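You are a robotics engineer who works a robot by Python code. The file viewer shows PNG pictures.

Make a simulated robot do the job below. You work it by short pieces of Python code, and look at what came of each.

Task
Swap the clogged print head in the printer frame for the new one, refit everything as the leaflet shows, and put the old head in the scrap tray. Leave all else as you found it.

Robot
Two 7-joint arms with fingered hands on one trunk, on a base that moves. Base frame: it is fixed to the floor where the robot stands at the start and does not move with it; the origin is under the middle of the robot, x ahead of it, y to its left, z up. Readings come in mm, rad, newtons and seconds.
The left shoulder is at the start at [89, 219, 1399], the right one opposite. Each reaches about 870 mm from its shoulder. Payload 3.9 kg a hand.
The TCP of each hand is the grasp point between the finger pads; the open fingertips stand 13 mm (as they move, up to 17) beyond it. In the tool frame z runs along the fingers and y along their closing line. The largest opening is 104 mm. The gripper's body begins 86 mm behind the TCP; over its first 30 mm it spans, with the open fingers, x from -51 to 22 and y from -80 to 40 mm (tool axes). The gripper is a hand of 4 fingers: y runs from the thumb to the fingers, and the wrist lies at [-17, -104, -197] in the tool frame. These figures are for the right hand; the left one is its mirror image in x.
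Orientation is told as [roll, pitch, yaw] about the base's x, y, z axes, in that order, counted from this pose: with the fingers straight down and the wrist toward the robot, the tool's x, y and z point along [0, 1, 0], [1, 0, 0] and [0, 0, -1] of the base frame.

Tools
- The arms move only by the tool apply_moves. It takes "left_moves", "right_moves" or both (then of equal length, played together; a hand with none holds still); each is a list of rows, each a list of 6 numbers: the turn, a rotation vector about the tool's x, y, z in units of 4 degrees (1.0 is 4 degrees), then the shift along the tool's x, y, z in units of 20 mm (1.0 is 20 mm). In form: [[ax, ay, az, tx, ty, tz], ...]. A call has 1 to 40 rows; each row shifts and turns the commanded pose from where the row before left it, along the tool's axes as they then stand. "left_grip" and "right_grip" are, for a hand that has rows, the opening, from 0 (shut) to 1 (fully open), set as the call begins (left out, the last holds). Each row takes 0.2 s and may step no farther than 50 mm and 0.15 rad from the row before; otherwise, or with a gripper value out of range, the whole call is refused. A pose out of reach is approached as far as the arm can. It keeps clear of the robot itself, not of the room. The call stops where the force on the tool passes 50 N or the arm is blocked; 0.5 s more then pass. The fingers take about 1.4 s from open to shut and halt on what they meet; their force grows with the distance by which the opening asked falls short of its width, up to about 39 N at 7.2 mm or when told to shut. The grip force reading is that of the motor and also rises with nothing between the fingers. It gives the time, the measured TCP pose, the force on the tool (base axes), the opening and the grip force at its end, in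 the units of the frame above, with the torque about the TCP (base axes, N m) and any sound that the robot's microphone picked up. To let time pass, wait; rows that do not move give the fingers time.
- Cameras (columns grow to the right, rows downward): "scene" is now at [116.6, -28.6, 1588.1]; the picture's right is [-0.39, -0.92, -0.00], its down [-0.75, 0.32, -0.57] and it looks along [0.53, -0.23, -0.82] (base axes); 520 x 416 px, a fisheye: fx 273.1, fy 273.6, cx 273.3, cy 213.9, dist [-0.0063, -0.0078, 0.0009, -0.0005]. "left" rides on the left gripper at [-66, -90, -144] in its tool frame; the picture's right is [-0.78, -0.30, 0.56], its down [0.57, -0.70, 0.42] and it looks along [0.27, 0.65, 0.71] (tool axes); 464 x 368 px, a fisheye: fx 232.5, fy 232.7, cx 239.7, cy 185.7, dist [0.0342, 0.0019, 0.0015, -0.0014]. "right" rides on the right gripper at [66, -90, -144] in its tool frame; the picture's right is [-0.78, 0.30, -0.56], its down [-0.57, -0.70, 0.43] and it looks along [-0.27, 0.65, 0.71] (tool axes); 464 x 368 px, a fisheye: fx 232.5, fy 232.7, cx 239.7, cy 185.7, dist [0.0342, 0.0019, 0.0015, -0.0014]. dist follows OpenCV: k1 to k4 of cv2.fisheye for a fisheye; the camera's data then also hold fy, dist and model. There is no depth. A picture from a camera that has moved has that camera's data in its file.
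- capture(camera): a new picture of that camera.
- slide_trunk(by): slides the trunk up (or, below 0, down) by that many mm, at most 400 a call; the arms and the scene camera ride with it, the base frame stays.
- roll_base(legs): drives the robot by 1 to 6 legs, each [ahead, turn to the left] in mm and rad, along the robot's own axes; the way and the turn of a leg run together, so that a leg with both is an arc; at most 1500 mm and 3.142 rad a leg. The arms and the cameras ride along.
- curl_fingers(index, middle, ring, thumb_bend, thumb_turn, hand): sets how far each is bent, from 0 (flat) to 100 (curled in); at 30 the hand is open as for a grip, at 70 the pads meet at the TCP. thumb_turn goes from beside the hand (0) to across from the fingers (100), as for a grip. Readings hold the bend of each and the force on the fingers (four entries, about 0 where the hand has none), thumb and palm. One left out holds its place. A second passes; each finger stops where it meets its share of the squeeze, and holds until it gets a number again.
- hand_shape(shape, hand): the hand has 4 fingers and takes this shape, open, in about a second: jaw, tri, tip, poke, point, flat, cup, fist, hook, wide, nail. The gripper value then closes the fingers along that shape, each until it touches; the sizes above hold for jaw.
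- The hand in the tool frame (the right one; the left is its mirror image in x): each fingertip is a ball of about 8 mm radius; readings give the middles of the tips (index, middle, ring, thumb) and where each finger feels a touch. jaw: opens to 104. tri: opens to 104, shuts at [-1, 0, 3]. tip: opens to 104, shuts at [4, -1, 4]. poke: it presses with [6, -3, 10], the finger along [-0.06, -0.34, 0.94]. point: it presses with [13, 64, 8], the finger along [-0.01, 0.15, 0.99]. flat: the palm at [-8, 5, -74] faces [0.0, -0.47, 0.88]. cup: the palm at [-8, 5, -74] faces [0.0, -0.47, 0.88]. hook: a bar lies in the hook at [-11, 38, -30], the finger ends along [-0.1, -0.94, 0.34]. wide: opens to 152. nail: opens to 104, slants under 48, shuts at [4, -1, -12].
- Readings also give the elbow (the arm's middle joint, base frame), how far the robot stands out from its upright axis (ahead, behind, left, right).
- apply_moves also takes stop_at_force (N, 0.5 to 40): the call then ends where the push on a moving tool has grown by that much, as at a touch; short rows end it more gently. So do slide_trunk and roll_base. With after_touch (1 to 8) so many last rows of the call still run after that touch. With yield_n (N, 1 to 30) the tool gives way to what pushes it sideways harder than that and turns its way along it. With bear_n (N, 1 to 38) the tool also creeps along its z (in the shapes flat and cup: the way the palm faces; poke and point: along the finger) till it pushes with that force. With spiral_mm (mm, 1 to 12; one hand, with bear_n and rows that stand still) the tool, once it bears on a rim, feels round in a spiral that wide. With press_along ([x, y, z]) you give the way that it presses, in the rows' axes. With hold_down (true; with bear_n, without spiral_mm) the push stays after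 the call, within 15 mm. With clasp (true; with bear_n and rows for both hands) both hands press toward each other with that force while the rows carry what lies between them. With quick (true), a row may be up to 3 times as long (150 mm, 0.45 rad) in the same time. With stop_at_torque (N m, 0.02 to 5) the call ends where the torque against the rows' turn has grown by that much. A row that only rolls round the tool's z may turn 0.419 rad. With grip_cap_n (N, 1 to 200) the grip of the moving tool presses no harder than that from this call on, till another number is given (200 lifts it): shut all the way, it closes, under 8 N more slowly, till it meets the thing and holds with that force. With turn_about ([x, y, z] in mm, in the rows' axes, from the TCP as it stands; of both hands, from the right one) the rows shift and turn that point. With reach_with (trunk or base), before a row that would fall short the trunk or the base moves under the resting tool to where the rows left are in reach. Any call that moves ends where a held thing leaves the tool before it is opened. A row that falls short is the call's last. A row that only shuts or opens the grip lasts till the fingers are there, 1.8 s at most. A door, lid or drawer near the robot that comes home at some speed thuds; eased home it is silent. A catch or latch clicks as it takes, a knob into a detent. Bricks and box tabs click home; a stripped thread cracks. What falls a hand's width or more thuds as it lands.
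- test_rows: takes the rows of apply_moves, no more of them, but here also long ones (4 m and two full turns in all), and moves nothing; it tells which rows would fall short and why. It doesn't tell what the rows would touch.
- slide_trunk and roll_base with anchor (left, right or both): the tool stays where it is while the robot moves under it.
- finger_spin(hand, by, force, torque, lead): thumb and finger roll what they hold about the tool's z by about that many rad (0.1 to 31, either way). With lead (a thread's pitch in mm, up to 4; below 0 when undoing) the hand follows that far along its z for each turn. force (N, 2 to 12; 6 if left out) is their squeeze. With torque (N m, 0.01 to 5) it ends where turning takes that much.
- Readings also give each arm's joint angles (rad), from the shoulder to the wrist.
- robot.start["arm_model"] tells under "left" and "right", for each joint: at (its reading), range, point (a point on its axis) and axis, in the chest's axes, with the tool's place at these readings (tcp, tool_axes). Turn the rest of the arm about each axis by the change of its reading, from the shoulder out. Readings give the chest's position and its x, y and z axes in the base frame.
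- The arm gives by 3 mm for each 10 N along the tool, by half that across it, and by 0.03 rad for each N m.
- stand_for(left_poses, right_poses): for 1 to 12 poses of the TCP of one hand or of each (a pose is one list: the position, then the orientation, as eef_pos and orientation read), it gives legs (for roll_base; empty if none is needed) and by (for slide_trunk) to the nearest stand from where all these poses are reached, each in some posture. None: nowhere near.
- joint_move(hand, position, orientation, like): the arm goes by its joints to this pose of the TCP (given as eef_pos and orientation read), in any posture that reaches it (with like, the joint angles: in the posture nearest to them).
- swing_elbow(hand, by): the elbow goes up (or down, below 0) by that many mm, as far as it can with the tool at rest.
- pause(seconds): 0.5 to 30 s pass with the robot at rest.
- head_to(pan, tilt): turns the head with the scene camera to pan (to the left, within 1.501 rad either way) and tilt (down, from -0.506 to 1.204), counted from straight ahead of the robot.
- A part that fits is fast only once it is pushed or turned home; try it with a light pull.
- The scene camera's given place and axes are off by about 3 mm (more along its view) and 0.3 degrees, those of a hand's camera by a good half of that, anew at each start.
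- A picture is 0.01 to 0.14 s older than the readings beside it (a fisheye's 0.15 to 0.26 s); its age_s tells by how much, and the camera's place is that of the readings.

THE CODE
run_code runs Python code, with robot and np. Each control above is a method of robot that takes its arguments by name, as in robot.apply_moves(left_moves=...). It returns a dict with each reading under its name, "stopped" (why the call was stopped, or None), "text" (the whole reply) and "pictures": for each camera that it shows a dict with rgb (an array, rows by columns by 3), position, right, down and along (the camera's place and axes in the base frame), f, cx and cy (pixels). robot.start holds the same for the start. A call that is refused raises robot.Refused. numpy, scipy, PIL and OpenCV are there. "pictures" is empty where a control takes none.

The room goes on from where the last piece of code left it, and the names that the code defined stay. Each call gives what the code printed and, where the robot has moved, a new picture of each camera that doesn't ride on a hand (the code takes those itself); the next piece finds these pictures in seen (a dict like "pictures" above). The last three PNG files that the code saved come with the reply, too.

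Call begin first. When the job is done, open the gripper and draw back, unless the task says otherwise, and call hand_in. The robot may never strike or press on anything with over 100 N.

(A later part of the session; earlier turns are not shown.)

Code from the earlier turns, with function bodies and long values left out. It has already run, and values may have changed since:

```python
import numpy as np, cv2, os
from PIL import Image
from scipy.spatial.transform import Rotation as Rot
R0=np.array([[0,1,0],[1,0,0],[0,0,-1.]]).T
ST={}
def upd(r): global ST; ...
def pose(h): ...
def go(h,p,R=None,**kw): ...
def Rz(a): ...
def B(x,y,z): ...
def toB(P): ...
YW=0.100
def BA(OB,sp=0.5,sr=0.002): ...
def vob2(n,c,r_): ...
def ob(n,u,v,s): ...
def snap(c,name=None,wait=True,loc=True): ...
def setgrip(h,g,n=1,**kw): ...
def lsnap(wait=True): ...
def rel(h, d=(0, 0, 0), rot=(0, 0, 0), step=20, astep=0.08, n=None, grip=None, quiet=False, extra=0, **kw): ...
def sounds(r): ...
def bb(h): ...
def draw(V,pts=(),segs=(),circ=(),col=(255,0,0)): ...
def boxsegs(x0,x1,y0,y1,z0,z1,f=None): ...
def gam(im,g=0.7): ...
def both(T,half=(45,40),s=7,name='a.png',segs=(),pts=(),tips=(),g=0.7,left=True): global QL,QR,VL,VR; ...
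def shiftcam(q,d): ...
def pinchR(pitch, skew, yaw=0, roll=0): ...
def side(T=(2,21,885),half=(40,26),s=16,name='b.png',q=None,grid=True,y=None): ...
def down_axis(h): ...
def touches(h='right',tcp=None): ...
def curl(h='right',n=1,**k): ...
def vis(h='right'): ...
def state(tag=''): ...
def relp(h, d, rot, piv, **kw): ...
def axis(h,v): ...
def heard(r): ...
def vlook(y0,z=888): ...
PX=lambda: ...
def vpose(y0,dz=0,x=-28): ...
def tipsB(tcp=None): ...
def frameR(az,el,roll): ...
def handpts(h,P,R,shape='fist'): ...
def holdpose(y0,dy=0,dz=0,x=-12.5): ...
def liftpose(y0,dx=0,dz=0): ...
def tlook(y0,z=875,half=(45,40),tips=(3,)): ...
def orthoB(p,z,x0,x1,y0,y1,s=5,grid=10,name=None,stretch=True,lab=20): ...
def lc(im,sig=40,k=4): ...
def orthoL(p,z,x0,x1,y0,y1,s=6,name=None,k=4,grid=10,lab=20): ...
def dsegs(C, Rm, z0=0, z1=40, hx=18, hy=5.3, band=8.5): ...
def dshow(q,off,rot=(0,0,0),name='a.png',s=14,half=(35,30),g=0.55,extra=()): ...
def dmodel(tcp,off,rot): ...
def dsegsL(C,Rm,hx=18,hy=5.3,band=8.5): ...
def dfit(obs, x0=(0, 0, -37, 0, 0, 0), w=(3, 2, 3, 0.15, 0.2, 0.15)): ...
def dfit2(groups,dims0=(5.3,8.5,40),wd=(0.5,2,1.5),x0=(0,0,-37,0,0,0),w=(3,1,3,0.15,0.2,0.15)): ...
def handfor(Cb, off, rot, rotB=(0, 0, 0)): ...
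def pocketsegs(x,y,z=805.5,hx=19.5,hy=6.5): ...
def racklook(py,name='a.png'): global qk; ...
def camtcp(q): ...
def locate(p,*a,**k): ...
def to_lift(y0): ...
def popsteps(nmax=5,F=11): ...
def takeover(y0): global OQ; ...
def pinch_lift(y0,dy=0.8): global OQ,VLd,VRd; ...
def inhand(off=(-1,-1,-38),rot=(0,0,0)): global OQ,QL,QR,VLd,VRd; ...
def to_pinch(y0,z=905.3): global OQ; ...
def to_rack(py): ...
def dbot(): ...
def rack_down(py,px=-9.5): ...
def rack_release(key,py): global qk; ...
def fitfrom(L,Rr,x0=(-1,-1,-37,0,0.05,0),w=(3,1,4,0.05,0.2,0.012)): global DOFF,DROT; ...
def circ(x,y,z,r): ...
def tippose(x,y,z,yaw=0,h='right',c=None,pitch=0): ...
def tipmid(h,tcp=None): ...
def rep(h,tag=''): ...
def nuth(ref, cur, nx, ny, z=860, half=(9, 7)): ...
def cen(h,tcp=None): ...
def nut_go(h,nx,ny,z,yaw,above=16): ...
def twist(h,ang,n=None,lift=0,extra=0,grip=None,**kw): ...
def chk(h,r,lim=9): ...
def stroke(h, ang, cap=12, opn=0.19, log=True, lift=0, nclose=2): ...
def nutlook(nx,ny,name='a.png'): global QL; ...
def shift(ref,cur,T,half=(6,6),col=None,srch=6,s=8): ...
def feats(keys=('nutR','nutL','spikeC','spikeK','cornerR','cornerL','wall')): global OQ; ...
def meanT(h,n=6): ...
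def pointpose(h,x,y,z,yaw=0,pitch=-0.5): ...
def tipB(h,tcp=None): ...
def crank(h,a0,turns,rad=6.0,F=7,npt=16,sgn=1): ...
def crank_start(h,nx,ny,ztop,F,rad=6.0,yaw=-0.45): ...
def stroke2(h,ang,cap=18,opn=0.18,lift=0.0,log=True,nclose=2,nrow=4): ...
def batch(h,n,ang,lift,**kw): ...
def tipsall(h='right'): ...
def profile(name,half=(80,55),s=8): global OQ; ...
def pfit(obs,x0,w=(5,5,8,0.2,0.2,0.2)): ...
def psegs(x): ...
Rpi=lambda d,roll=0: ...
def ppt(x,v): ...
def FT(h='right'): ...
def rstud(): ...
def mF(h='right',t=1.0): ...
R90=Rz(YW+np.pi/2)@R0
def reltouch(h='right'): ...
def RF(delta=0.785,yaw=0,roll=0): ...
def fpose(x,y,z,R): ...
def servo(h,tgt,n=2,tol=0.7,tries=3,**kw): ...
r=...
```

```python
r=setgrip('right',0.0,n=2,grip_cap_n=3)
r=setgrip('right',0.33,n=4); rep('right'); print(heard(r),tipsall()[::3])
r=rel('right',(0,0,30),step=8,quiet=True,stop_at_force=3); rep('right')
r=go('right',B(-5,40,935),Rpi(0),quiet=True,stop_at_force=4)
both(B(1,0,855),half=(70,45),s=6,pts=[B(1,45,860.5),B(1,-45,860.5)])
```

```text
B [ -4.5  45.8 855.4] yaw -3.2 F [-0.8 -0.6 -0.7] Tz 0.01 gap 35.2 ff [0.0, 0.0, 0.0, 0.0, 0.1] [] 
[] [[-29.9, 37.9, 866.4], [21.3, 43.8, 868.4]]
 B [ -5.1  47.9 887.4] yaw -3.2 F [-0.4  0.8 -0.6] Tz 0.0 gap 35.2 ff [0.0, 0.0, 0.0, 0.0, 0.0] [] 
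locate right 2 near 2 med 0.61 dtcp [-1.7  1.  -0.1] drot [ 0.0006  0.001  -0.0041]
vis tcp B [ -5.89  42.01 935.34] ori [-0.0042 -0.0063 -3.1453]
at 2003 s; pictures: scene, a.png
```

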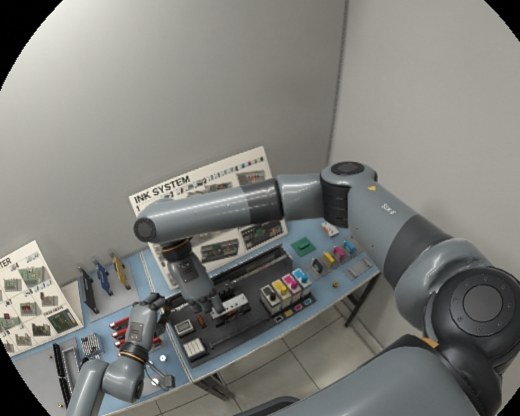

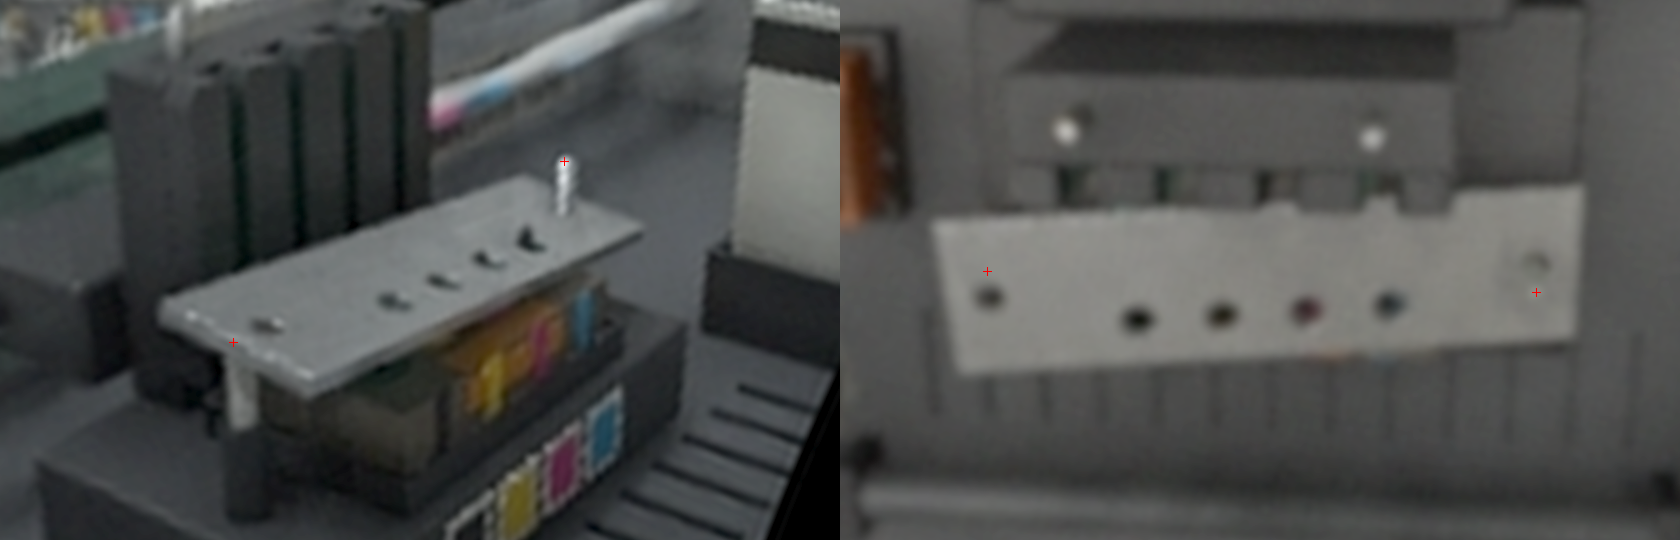

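```python
obs=[(VL,{'BL':(158,306),'FL':(310,385),'FR':(643,221),'BR':(524,175),'hL':(268,325),'sK':(394,300),'sY':(443,280),'sM':(489,259)}),
     (VR,{'BL':(94,220),'FL':(118,375),'FR':(737,340),'BR':(742,184),'hL':(150,296),'sK':(297,319),'sY':(381,314),'sM':(466,310),'sC':(549,304)})]
xp=pfit(obs,[-2,-1,856,0.14,-0.1,0.06],w=(5,5,8,.4,.4,.2))
print([ppt(xp,v).tolist() for v in [(-14.2,39,-2),(-6,39,-2),(-6,39,0),(0,52,0),(0,45,-2),(0,-45,-2)]])
r=go('right',B(-10,10,960),Rpi(-0.8),quiet=True,stop_at_force=5)
r=upd(robot.hand_shape(shape='tri',hand='right')); r=setgrip('right',0.3,n=3,grip_cap_n=12)
r=go('right',B(-20,0,960),R90,quiet=True,stop_at_force=5)
r=go('right',B(-30,-10,960),Rz(YW+0.4)@R0,quiet=True,stop_at_force=5); print(r['stopped'])
r=go('right',*fpose(-30,0,950,RF()),quiet=True,stop_at_force=5); print(r['stopped'])
r=upd(robot.curl_fingers(index=77,middle=76,thumb_bend=52,hand='right'))
r=go('right',*fpose(-35,38,880,RF()),quiet=True,stop_at_force=3); print(r['stopped']); rep('right'); print(ST['right_fingertips'],tipsall())
both(B(-10,25,862),half=(60,45),s=7,tips=(0,1,3),segs=psegs(xp)[0])
```

```text
plate [ -0.72  -1.12 857.22] [ 0.136 -0.118  0.044] res [-0.9 -0.1 -0.2 -0.5  0.   0.2 -1.3 -0.1 -1.3  0.7 -0.9  0.3 -0.8  0.1 -0.9  0.3  0.8  0.8  0.9  0.3 -0.5  0.2  0.1  0.6  0.6  0.7  0.8  0.6  0.7
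  0.6  0.4  0.5  0.5  0.7]
[[-16.6, 37.2, 858.7], [-8.5, 37.5, 859.7], [-8.7, 37.3, 861.7], [-3.4, 50.4, 864.1], [-2.8, 43.7, 861.2], [1.9, -45.4, 849.3]]
None
None
None
 B [-25.1  38.1 887.2] yaw -0.0 F [ 0.1  0.4 -0.3] Tz 0.0 gap 14.0 ff [0.1, 0.0, 0.1, 0.0, 0.1] [] 
[[5.3, -7.6, -7.0], [-10.6, -3.5, -7.1], [-29.7, -7.0, -53.4], [-1.2, -33.2, 3.9]] [[-35.4, 43.4, 886.8], [-32.6, 27.5, 889.7], [-67.9, 8.3, 919.8], [-45.8, 37.0, 860.9]]
locate right 21 near 3 med 0.19 dtcp [ 0.4 -0.5  0.6] drot [ 0.0012 -0.0026 -0.0058]
vis tcp B [-23.9   37.88 888.2 ] ori [ 0.0058 -0.7895 -0.0086]
tips B [[-34.2, 43.2, 887.8], [-31.5, 27.3, 890.7], [-44.5, 36.9, 861.9]]
at 2021 s; pictures: scene, a.png
```

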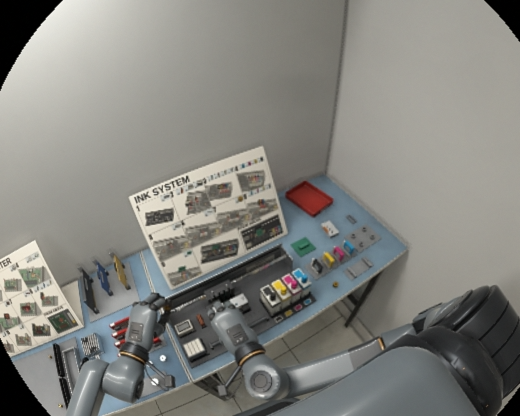

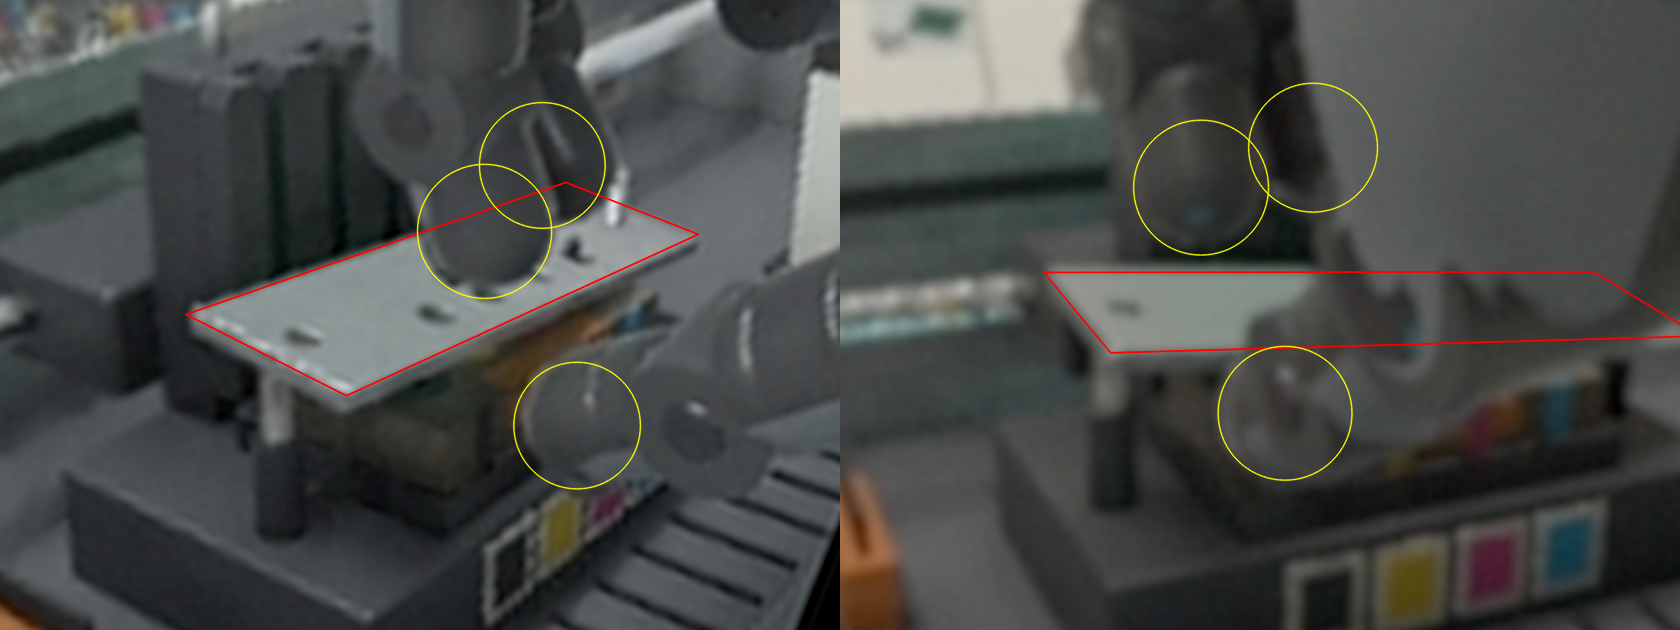

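```python
CF=np.array([1,-12.8,-2.8]); RG=RF(roll=0.2)
def fpos(h='right',tcp=None):
    P,R=tcp or pose(h); return toB(P+R@CF)
def fservo(tgt,R=None,tol=0.7,tries=3,h='right',**kw):
    if R is None: R=pose(h)[1]
    servo(h,toB(B(*tgt)-R@CF),tol=tol,tries=tries,**kw)
r=go('right',*fpose(-30,39,866,RG),step=5,quiet=True,stop_at_force=2); print(r['stopped']); rep('right')
r=go('right',*fpose(-18,39,864,RG),step=3,quiet=True,stop_at_force=1.5); print(r['stopped']); rep('right'); print(fpos(),tipsall())
P,R=both(B(-10,30,860),half=(45,35),s=9,tips=(0,1,3)); print(fpos(tcp=(P,R)))
```

```text
None
 B [-19.1  36.9 872.7] yaw -0.19 F [-0.1  0.3  0. ] Tz -0.02 gap 14.0 ff [0.0, 0.1, 0.0, 0.1, 0.1] [] 
None
 B [ -7.4  36.5 870.4] yaw -0.19 F [-0.1 -0.4  0.2] Tz -0.01 gap 14.0 ff [0.0, 0.0, 0.1, 0.0, 0.0] [] 
[-18.44335597  38.91994297 863.70913686] [[-17.7, 41.8, 871.1], [-14.9, 25.7, 870.9], [-50.0, 1.0, 896.9], [-28.2, 40.5, 844.5]]
locate right 24 near 2 med 0.18 dtcp [ 0.7 -0.5  0.5] drot [ 0.0028 -0.0014 -0.0039]
vis tcp B [ -4.79  36.91 870.76] ori [ 0.2791 -0.7649 -0.1986]
tips B [[-15.1, 42.2, 871.4], [-12.3, 26.0, 871.2], [-25.5, 41.0, 844.8]]
[-15.82376407  39.32785498 864.03422511]
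at 2024 s; pictures: scene, a.png
```

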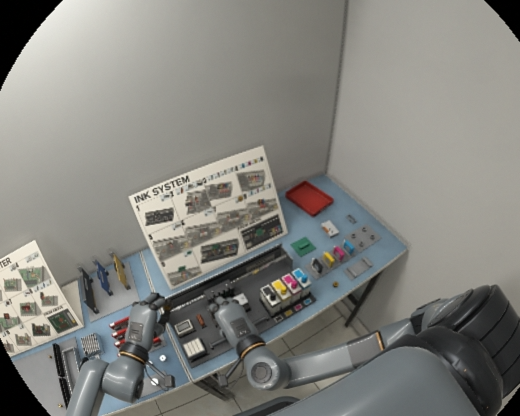

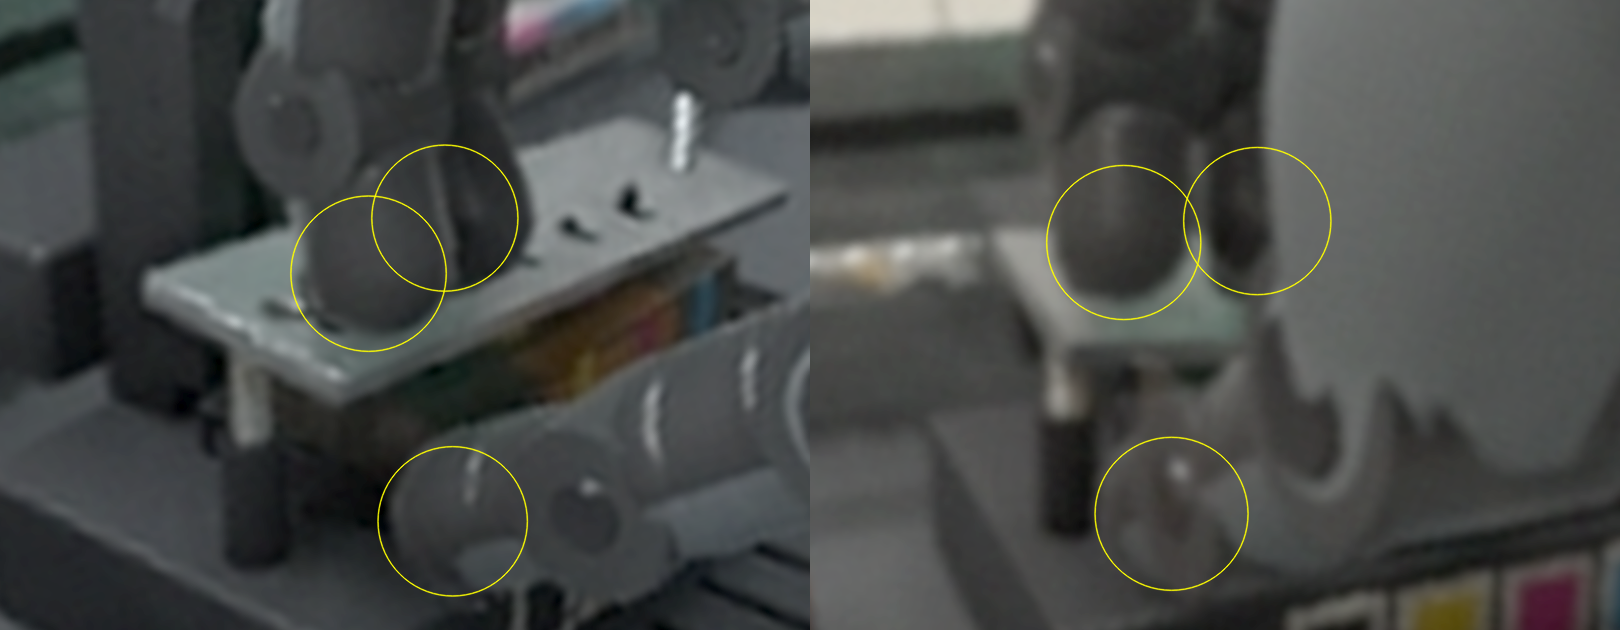

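```python
r=upd(robot.curl_fingers(thumb_bend=56,hand='right')); print(tipsall(),ST['right_finger forces'])
r=rel('right',(5.5,-0.5,-1.2),n=4,extra=1,quiet=True,stop_at_force=1.5); print(r['stopped']); rep('right'); print(fpos(),tipsall())
r=upd(robot.curl_fingers(thumb_bend=60,hand='right')); print(tipsall(),ST['right_finger forces'],touches())
P,R=both(B(-10,30,860),half=(45,35),s=9,tips=(0,1,3)); print(fpos(tcp=(P,R)))
```

```text
[[-17.0, 42.3, 870.3], [-14.1, 26.1, 870.1], [-49.3, 1.4, 896.1], [-24.1, 41.1, 847.4]] [0.0, 0.0, 0.0, 0.0, 0.1, 0.0]
None
 B [ -0.7  36.2 869.1] yaw -0.19 F [-0.1  0.2  0.4] Tz 0.01 gap 9.4 ff [0.1, 0.0, 0.0, 0.1, 0.0] [] 
[-11.74687804  38.54956033 862.40913686] [[-11.0, 41.5, 869.8], [-8.2, 25.3, 869.6], [-43.3, 0.7, 895.6], [-18.2, 40.3, 846.9]]
[[-9.6, 42.0, 871.0], [-8.1, 24.9, 870.6], [-43.3, 0.6, 895.4], [-14.1, 39.1, 850.3]] [0.0, 0.0, 0.0, 0.0, 0.2, 0.0] [[3.9, 42.5, 883.9], None, None, [-15.5, 33.0, 862.9]]
locate right 25 near 3 med 0.16 dtcp [-0.3 -0.8  0.9] drot [ 0.0041 -0.0018 -0.0039]
vis tcp B [ -0.01  36.12 869.26] ori [ 0.2792 -0.7642 -0.1985]
tips B [[-9.9, 42.6, 871.3], [-7.5, 24.8, 869.6], [-14.0, 39.7, 851.4]]
[-11.04789252  38.53051356 862.54056425]
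at 2029 s; pictures: scene, a.png
```

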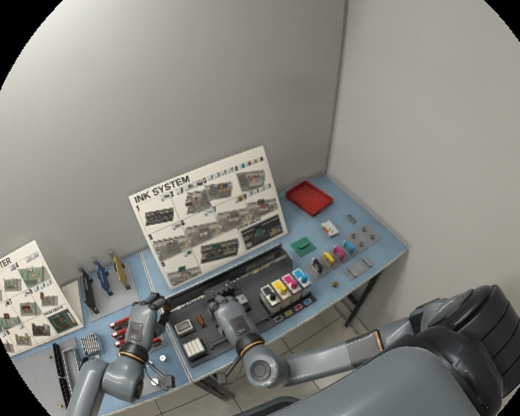

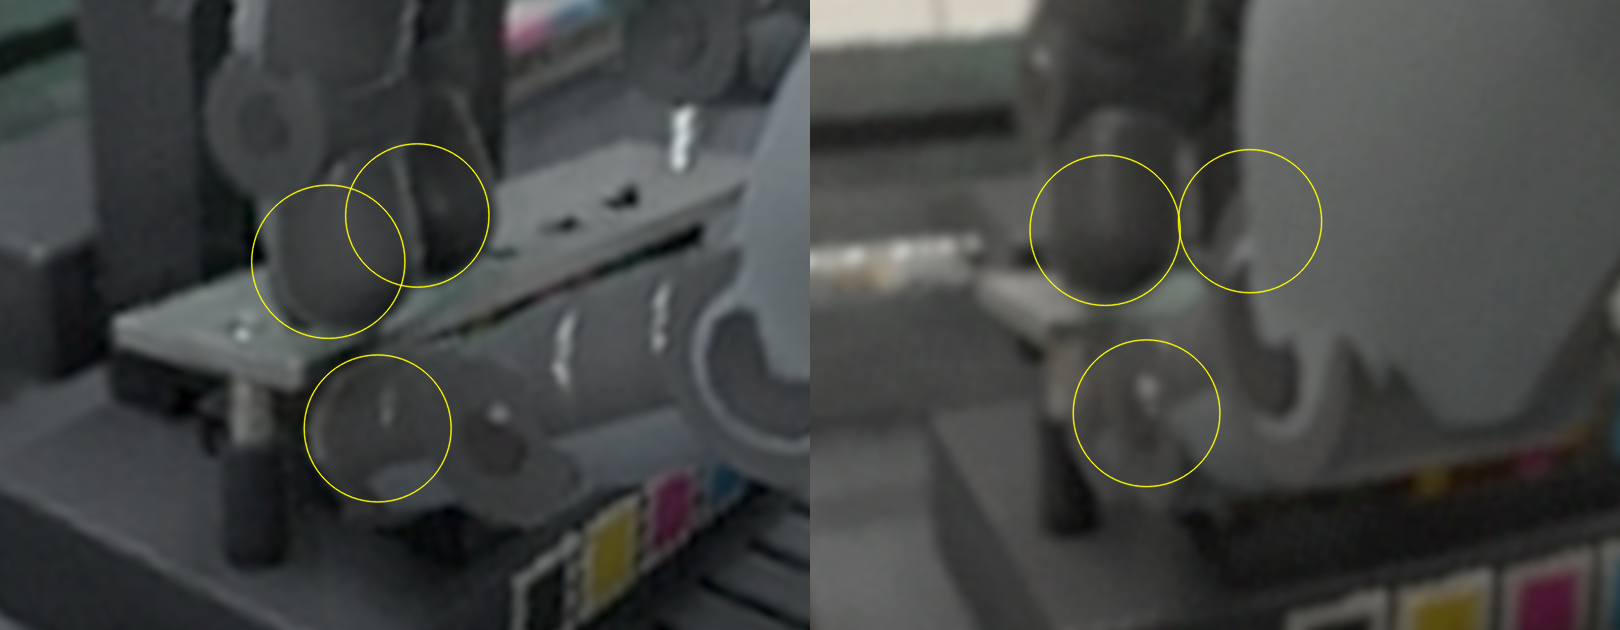

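```python
obs=[(VL,{'BL':(113,320),'FL':(298,365),'hL':(243,329),'sY':(503,251),'sM':(564,223),'sC':(620,200),'BR':(625,143)}),
     (VR,{'BL':(165,285),'FL':(240,325)})]
xq=pfit(obs,xp,w=(4,2,3,.2,.4,.1))
print([ppt(xq,v).tolist() for v in [(-14.2,39,-2),(-14.2,30,-2),(-6,39,-2),(-6,39,0),(0,52,0),(0,45,-2),(0,-45,-2)]])
print(ST['right_touch'],ST['right_fingertips'],ST['right_bend'])
P,R=both(B(-10,30,860),half=(45,35),s=9,segs=psegs(xq)[0])
```

```text
plate [  1.55  -1.56 855.31] [0.102 0.155 0.007] res [-0.1  0.6  0.2  0.2  0.5 -0.1 -0.7  0.1 -0.2  0.3  0.4  0.1  0.  -0.3  0.5 -0.5 -0.4 -0.4]
[[-12.7, 37.2, 859.5], [-12.7, 28.3, 858.6], [-4.6, 37.4, 858.2], [-4.3, 37.2, 860.2], [1.6, 50.2, 860.6], [1.3, 43.4, 857.9], [1.2, -46.1, 848.7]]
[None, None, None, [-0.6, -15.3, 1.1]] [[6.7, -6.5, -7.5], [-11.0, -3.4, -7.1], [-29.7, -7.0, -53.4], [-0.1, -22.8, 3.0]] [77.0, 76.0, 95.0, 60.0, 100.0]
locate right 24 near 2 med 0.18 dtcp [-0.3 -0.8  1. ] drot [ 0.0041 -0.0017 -0.0039]
vis tcp B [  0.03  36.05 869.28] ori [ 0.2791 -0.7641 -0.1985]
at 2029 s; pictures: scene, a.png
```

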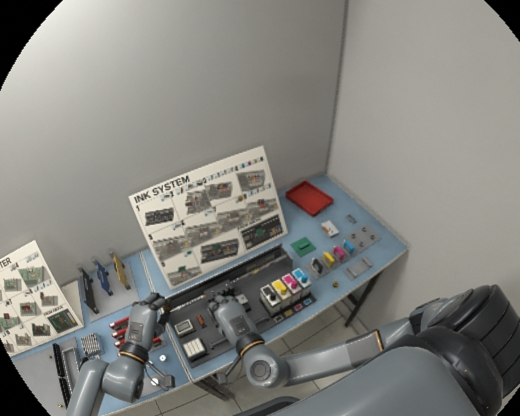

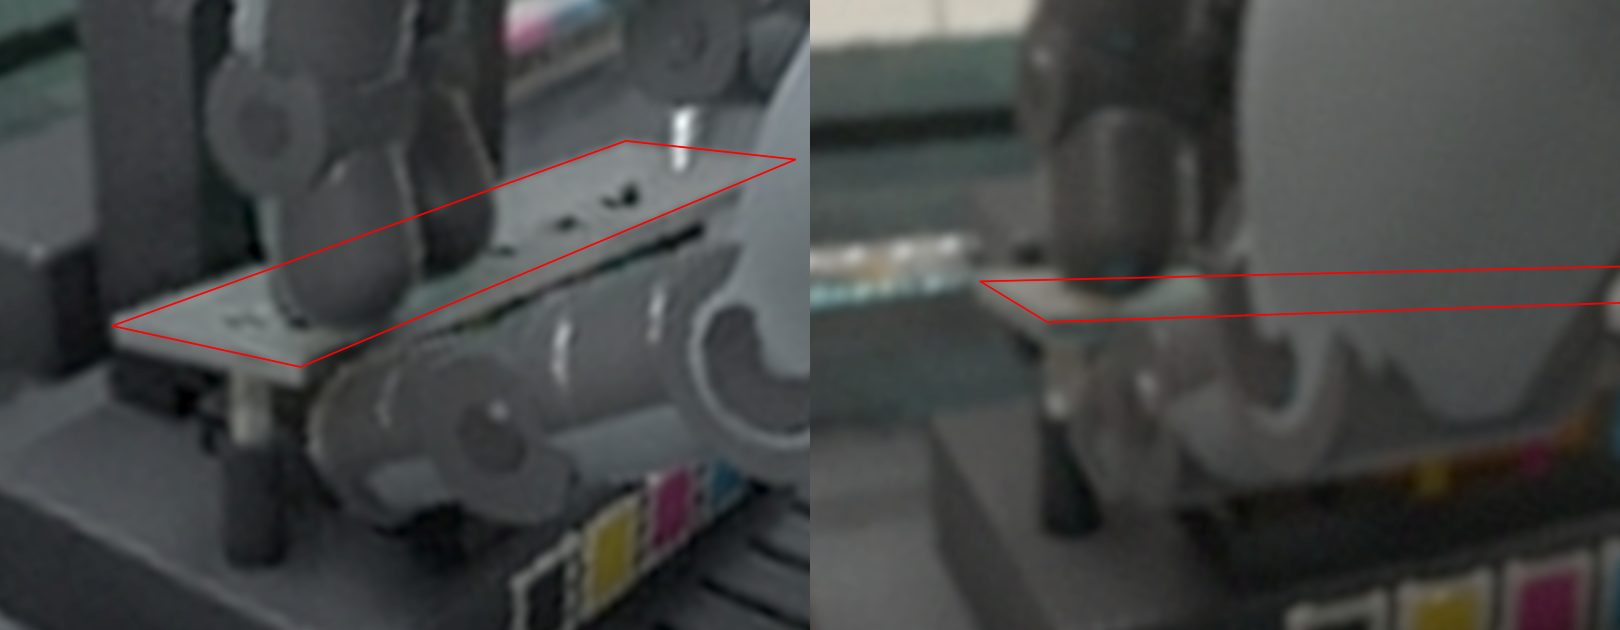

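```python
r=rel('right',(2.5,-1.8,0),n=3,extra=1,quiet=True,stop_at_force=2); print(r['stopped']); rep('right'); print(fpos(),tipsall(),touches())
r=upd(robot.curl_fingers(index=78,middle=77,thumb_bend=62,hand='right')); rep('right'); print(tipsall(),touches())
P,R=both(B(-10,30,860),half=(45,35),s=9); print(fpos(tcp=(P,R)))
```

```text
None
 B [  1.6  34.9 867.8] yaw -0.19 F [-0.5  0.3 -1.1] Tz -0.03 gap 9.3 ff [0.1, 0.0, 0.1, 0.0, 0.6] [] 
[ -9.45870146  37.31495597 861.10913686] [[-8.3, 41.4, 869.8], [-5.8, 23.6, 868.2], [-41.0, -0.6, 894.3], [-15.5, 38.7, 846.8]] [None, None, None, [-13.1, 34.3, 849.2]]
 B [  0.6  33.2 869.4] yaw -0.19 F [-1.7 -0.3  1.3] Tz 0.01 gap 4.9 ff [2.3, 1.0, 0.1, 0.0, 4.2] [] 
[[-11.8, 39.2, 870.1], [-10.3, 22.6, 869.5], [-42.0, -2.3, 895.9], [-11.4, 36.9, 850.9]] [[-9.2, 44.6, 863.3], [-9.0, 19.4, 859.2], None, [-11.3, 36.4, 859.1]]
locate right 24 near 3 med 0.16 dtcp [ 1.8 -0.5 -0.1] drot [ 0.0047 -0.0019 -0.0039]
vis tcp B [  1.42  33.51 869.78] ori [ 0.28   -0.7635 -0.1986]
[ -9.61743977  35.91936662 863.06983958]
at 2032 s; pictures: scene, a.png
```

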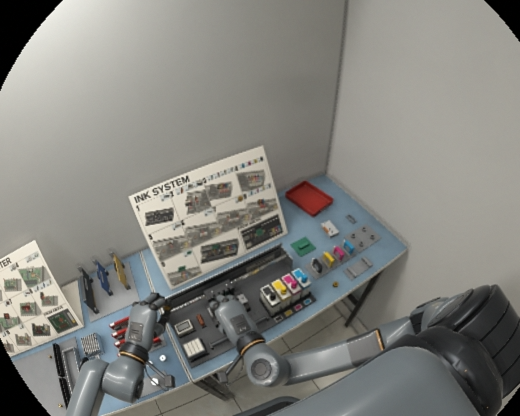

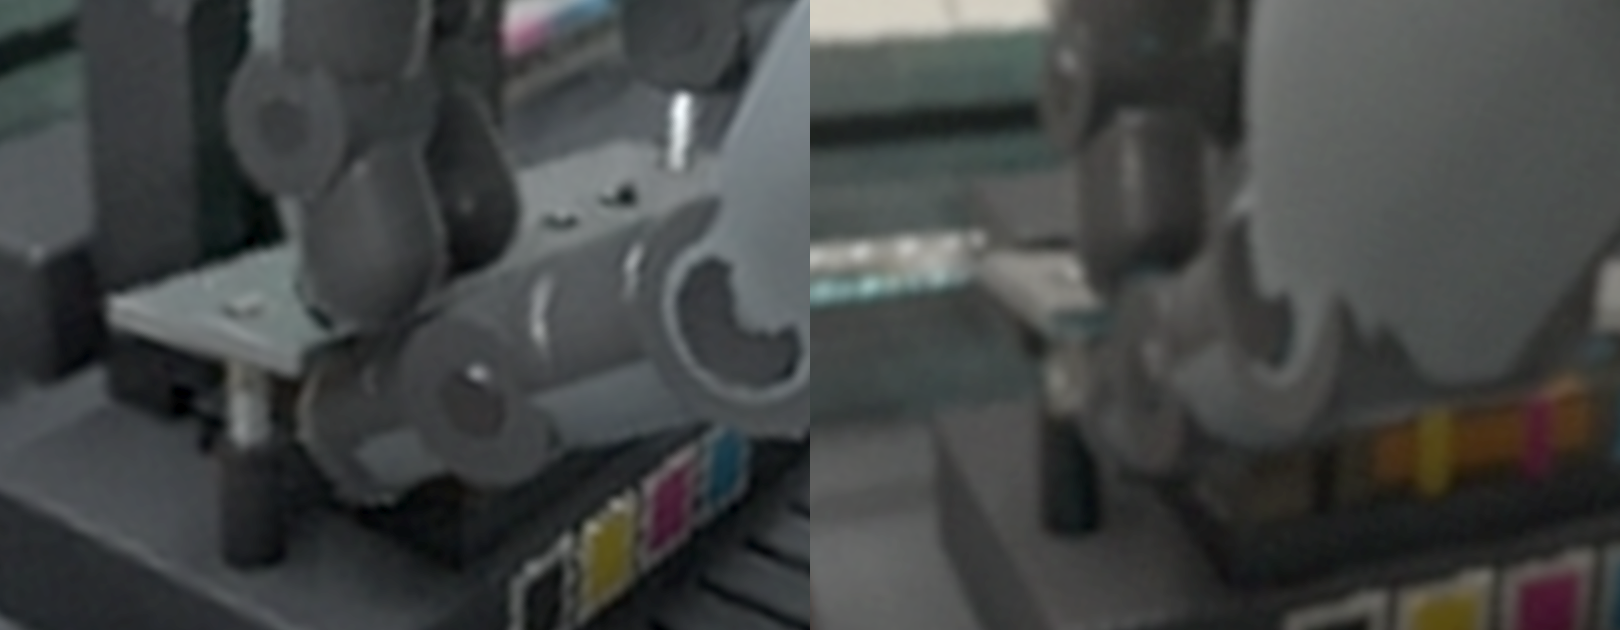

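```python
r=rel('right',(0,0,2),n=2,extra=1,quiet=True); rep('right'); print(touches())
r=rel('right',(-7,0,0),n=7,extra=1,quiet=True,stop_at_force=2); print(r['stopped']); rep('right'); print(tipsall(),touches())
P,R=both(B(-5,10,860),half=(70,45),s=6); print(fpos(tcp=(P,R)))
```

```text
B [  2.3  34.6 870.3] yaw -0.19 F [ 0.2  0.4 -0.7] Tz -0.03 gap 6.9 ff [0.1, 0.0, 0.1, 0.1, 0.2] [] 
[[-8.8, 45.6, 863.2], [-8.2, 19.6, 860.4], None, [-9.9, 38.3, 859.6]]
None
 B [ -5.5  35.4 871.9] yaw -0.19 F [ 0.5 -0.4  0.6] Tz -0.05 gap 3.1 ff [0.0, 0.0, 0.0, 0.0, 0.1] [] 
[[-18.3, 41.1, 873.8], [-15.7, 23.3, 873.3], [-48.1, -0.2, 898.4], [-17.4, 38.8, 856.7]] [[-16.6, 46.4, 864.8], [-16.0, 20.4, 862.0], None, [-17.7, 39.0, 861.2]]
locate right 26 near 4 med 0.16 dtcp [ 0.1 -0.6 -0.8] drot [ 0.0035 -0.0014 -0.0054]
vis tcp B [ -4.53  34.22 871.65] ori [ 0.2793 -0.7637 -0.1987]
[-15.57222953  36.63449773 864.94183943]
at 2035 s; pictures: scene, a.png
```

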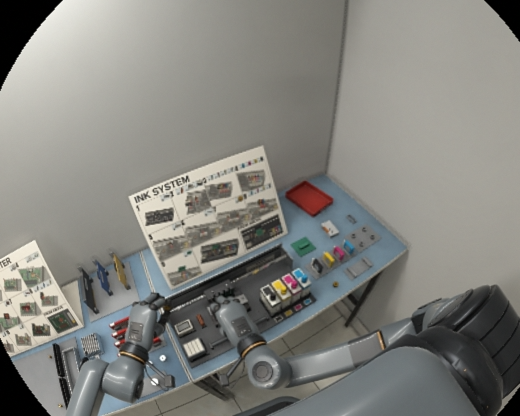

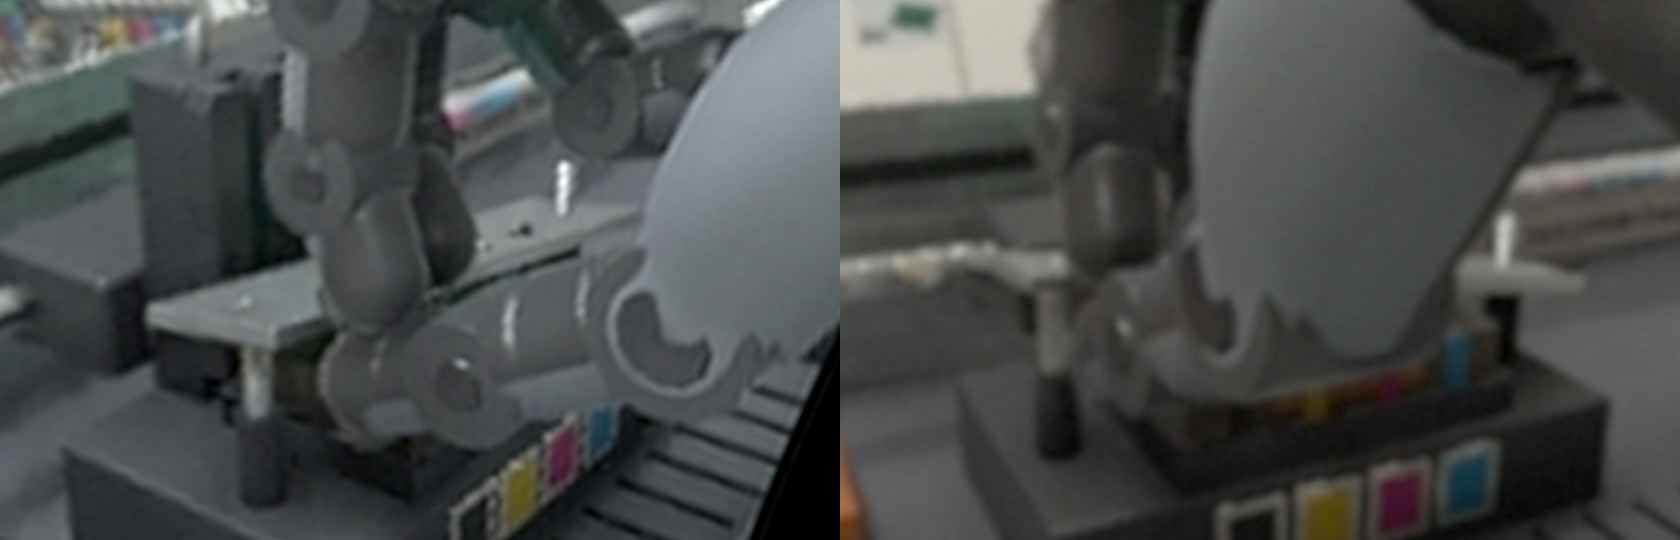

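```python
P,R=both(B(-5,35,858),half=(40,30),s=10)
Image.fromarray(np.hstack([lc(VL['im'],40,2.5),lc(VR['im'],40,2.5)])).save('b.png')
```

```text
locate right 26 near 4 med 0.17 dtcp [ 0.2 -0.6 -0.7] drot [ 0.0036 -0.0014 -0.0053]
vis tcp B [ -4.46  34.24 871.68] ori [ 0.2796 -0.7637 -0.1987]
at 2036 s; pictures: scene, a.png, b.png
```

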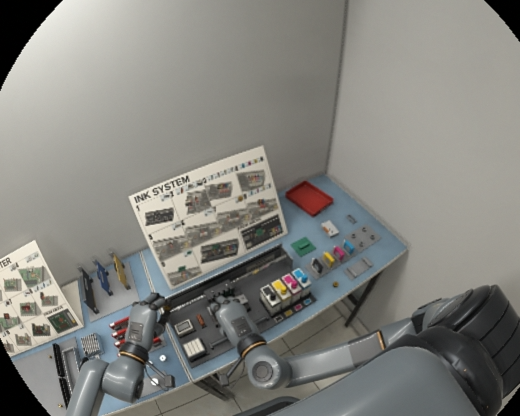

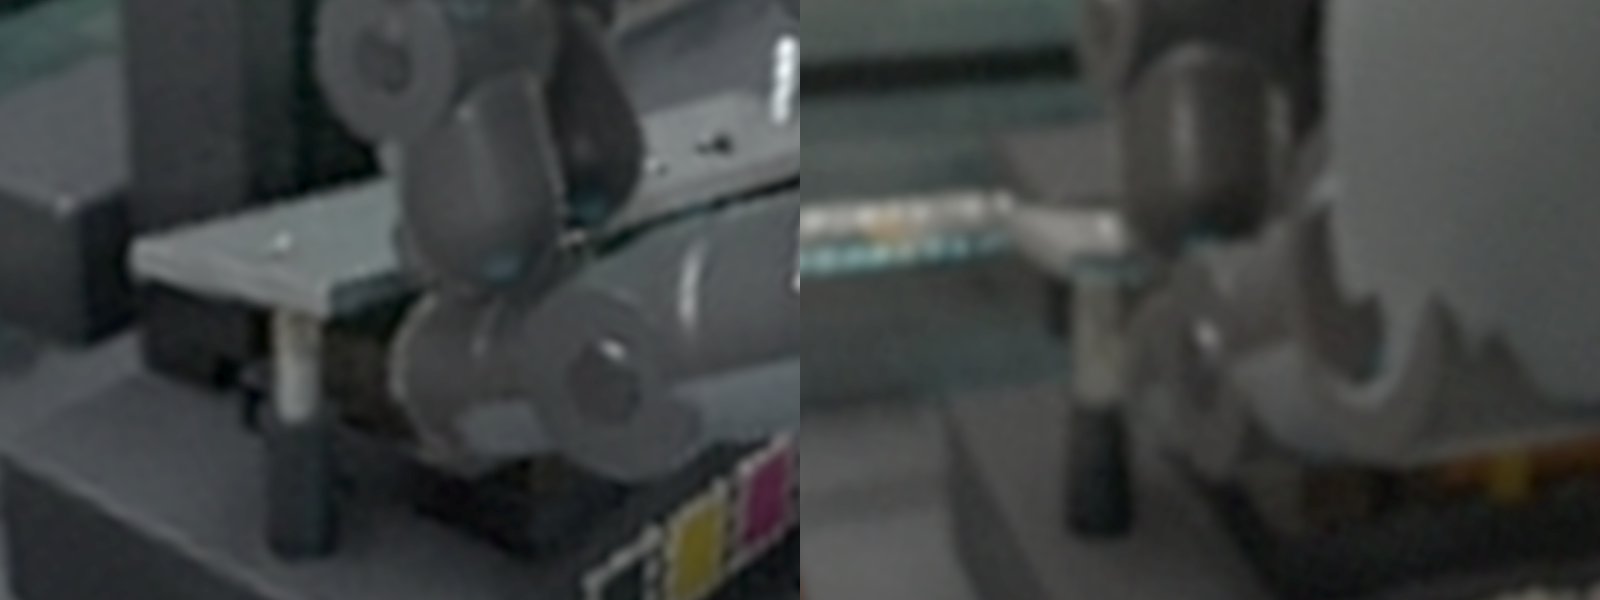

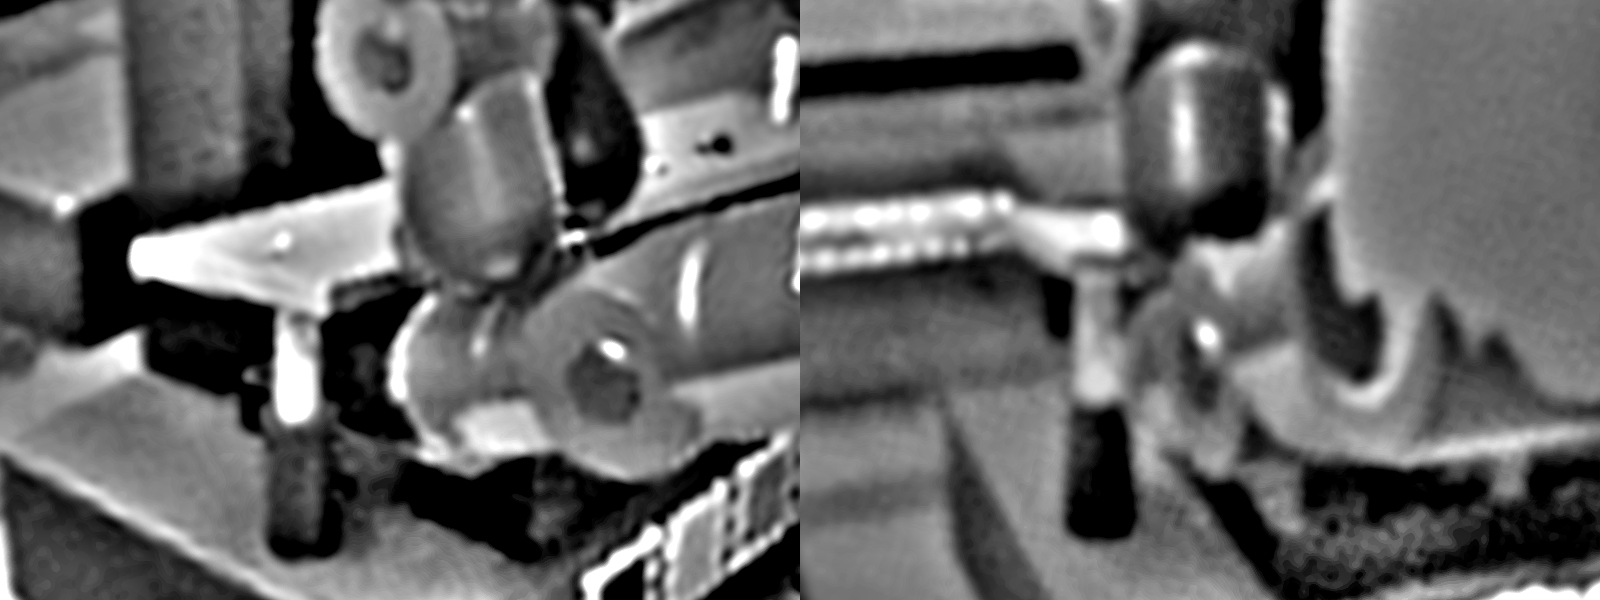

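```python
obs=[(VL,{'BL':(132,240),'FL':(330,283),'hL':(282,243),'sC':(715,147),'BR':(735,95)}),
     (VR,{'BL':(210,205),'FL':(272,257)})]
xq=pfit(obs,[3,-1.5,856.5,0.14,0.25,-0.04],w=(3,1,3,.2,.4,.1))
print([ppt(xq,v).tolist() for v in [(-14.2,39,-2),(-14.2,22,0),(-14.2,47,0),(-8,39,-2),(0,45,-2),(0,-45,-2)]])
r=upd(robot.curl_fingers(index=79,middle=78.3,thumb_bend=59,hand='right')); rep('right'); print(tipsall(),ST['right_fingertips'])
```

```text
plate [  2.87  -2.65 856.69] [ 0.146  0.151 -0.035] res [ 0.1 -0.2  0.   0.4 -0.2  0.5  0.3  0.3 -0.3 -0.2  0.2  0.  -0.1 -0.8]
[[-9.7, 36.5, 862.4], [-10.2, 19.4, 862.0], [-9.0, 44.2, 865.5], [-3.6, 36.4, 861.5], [4.6, 42.1, 861.1], [0.5, -46.9, 848.3]]
 B [ -5.5  35.6 871.8] yaw -0.19 F [0.1 0.5 0.2] Tz -0.01 gap 6.2 ff [0.0, 0.0, 0.1, 0.0, 0.1] [] 
[[-20.6, 41.1, 873.7], [-17.7, 24.1, 872.5], [-48.1, 0.0, 898.3], [-20.5, 39.5, 853.0]] [[5.8, -10.2, -11.2], [-11.1, -6.6, -10.7], [-29.7, -7.0, -53.4], [0.2, -24.2, 3.0]]
at 2037 s; pictures: scene
```

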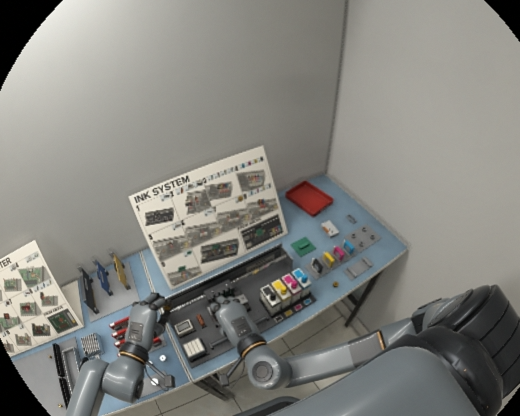

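```python
r=rel('right',(0,-2.2,1.5),n=2,extra=1,quiet=True); rep('right')
r=rel('right',(12,0,0),n=10,extra=1,quiet=True,stop_at_force=1.5); print(r['stopped']); rep('right'); print(tipsall(),touches())
P,R=both(B(-5,35,858),half=(40,30),s=10,tips=(0,1,3))
```

```text
B [ -5.5  32.5 872.1] yaw -0.19 F [ 0.1  0.1 -0.3] Tz 0.02 gap 6.3 ff [0.0, 0.0, 0.0, 0.1, 0.1] [] 
None
 B [  7.3  33.1 873.3] yaw -0.19 F [0.3 0.5 0.1] Tz 0.01 gap 7.1 ff [0.1, 0.0, 0.0, 0.0, 0.3] [] 
[[-7.8, 38.6, 875.2], [-4.9, 21.6, 874.0], [-35.3, -2.5, 899.8], [-8.4, 36.8, 853.8]] [[-3.7, 44.1, 866.2], [-3.2, 18.1, 863.4], None, [-4.9, 36.8, 862.6]]
locate right 24 near 2 med 0.17 dtcp [-0.2 -0.6  0.5] drot [ 0.0032 -0.0018 -0.0039]
vis tcp B [  7.71  31.61 872.82] ori [ 0.2795 -0.7647 -0.1984]
tips B [[-7.4, 37.2, 874.7], [-4.5, 20.2, 873.5], [-8.4, 35.6, 852.0]]
at 2041 s; pictures: scene, a.png
```

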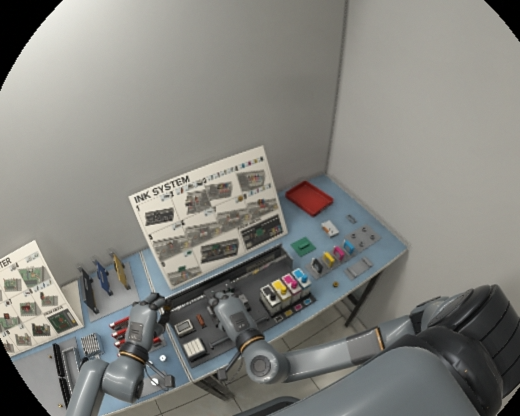

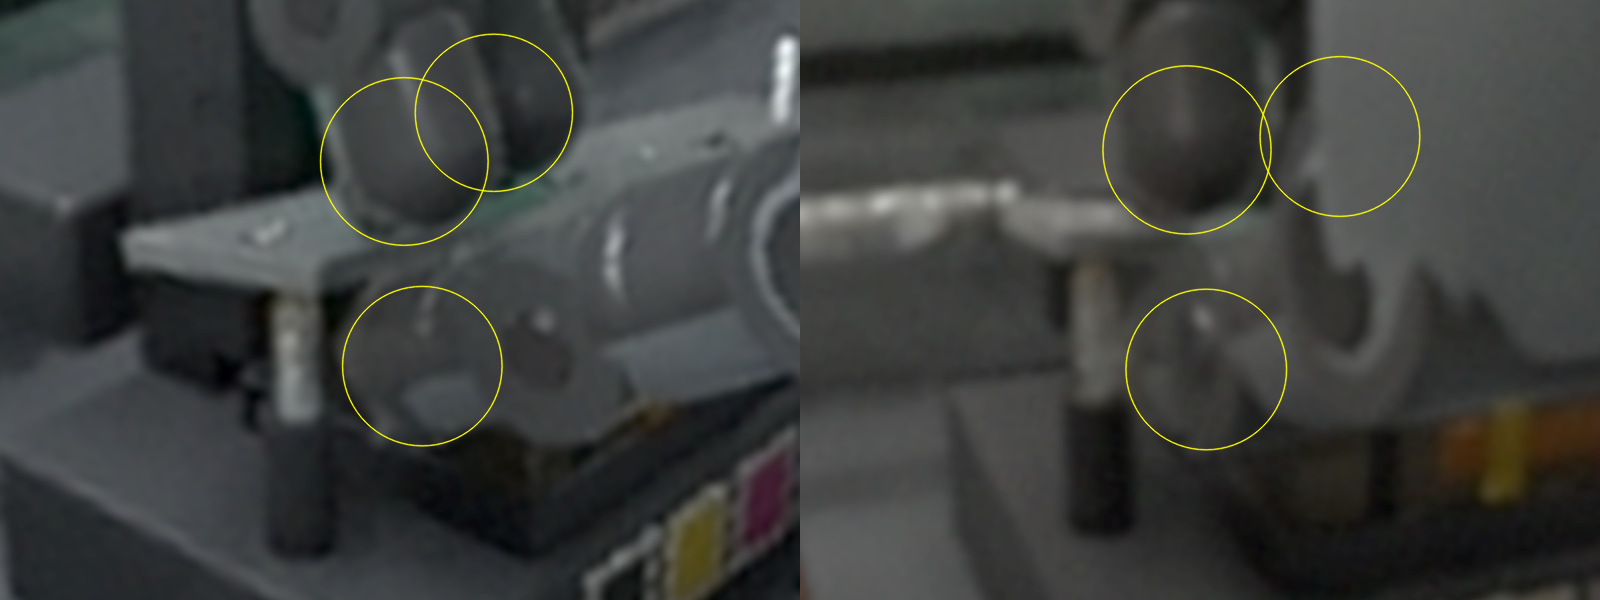

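```python
r=upd(robot.curl_fingers(index=79.6,middle=79.2,thumb_bend=62,hand='right')); rep('right'); print(tipsall(),touches())
r=upd(robot.curl_fingers(thumb_bend=65,hand='right')); rep('right'); print(tipsall(),touches())
P,R=both(B(-5,15,858),half=(65,40),s=6.4)
```

```text
B [  7.2  33.1 873.3] yaw -0.19 F [-0.3 -0.4 -0.6] Tz 0.02 gap 5.1 ff [0.0, 0.0, 0.0, 0.0, 0.2] [] 
[[-6.8, 38.3, 875.9], [-7.6, 21.8, 874.9], [-35.4, -2.5, 899.8], [-4.1, 37.3, 855.9]] [None, None, None, [-4.5, 36.4, 865.9]]
 B [  7.1  33.1 873.3] yaw -0.19 F [-0.3  0.3 -0.1] Tz 0.05 gap 4.3 ff [0.0, 0.0, 0.1, 0.1, 0.8] [] 
[[-6.9, 38.3, 875.9], [-7.7, 21.8, 874.9], [-35.5, -2.4, 899.8], [-5.2, 36.7, 857.0]] [None, None, None, [-5.9, 36.3, 866.4]]
locate right 24 near 2 med 0.16 dtcp [-0.4 -0.5  0.4] drot [ 0.0031 -0.0016 -0.0038]
vis tcp B [  7.59  31.64 872.88] ori [ 0.2793 -0.7646 -0.1983]
at 2044 s; pictures: scene, a.png
```

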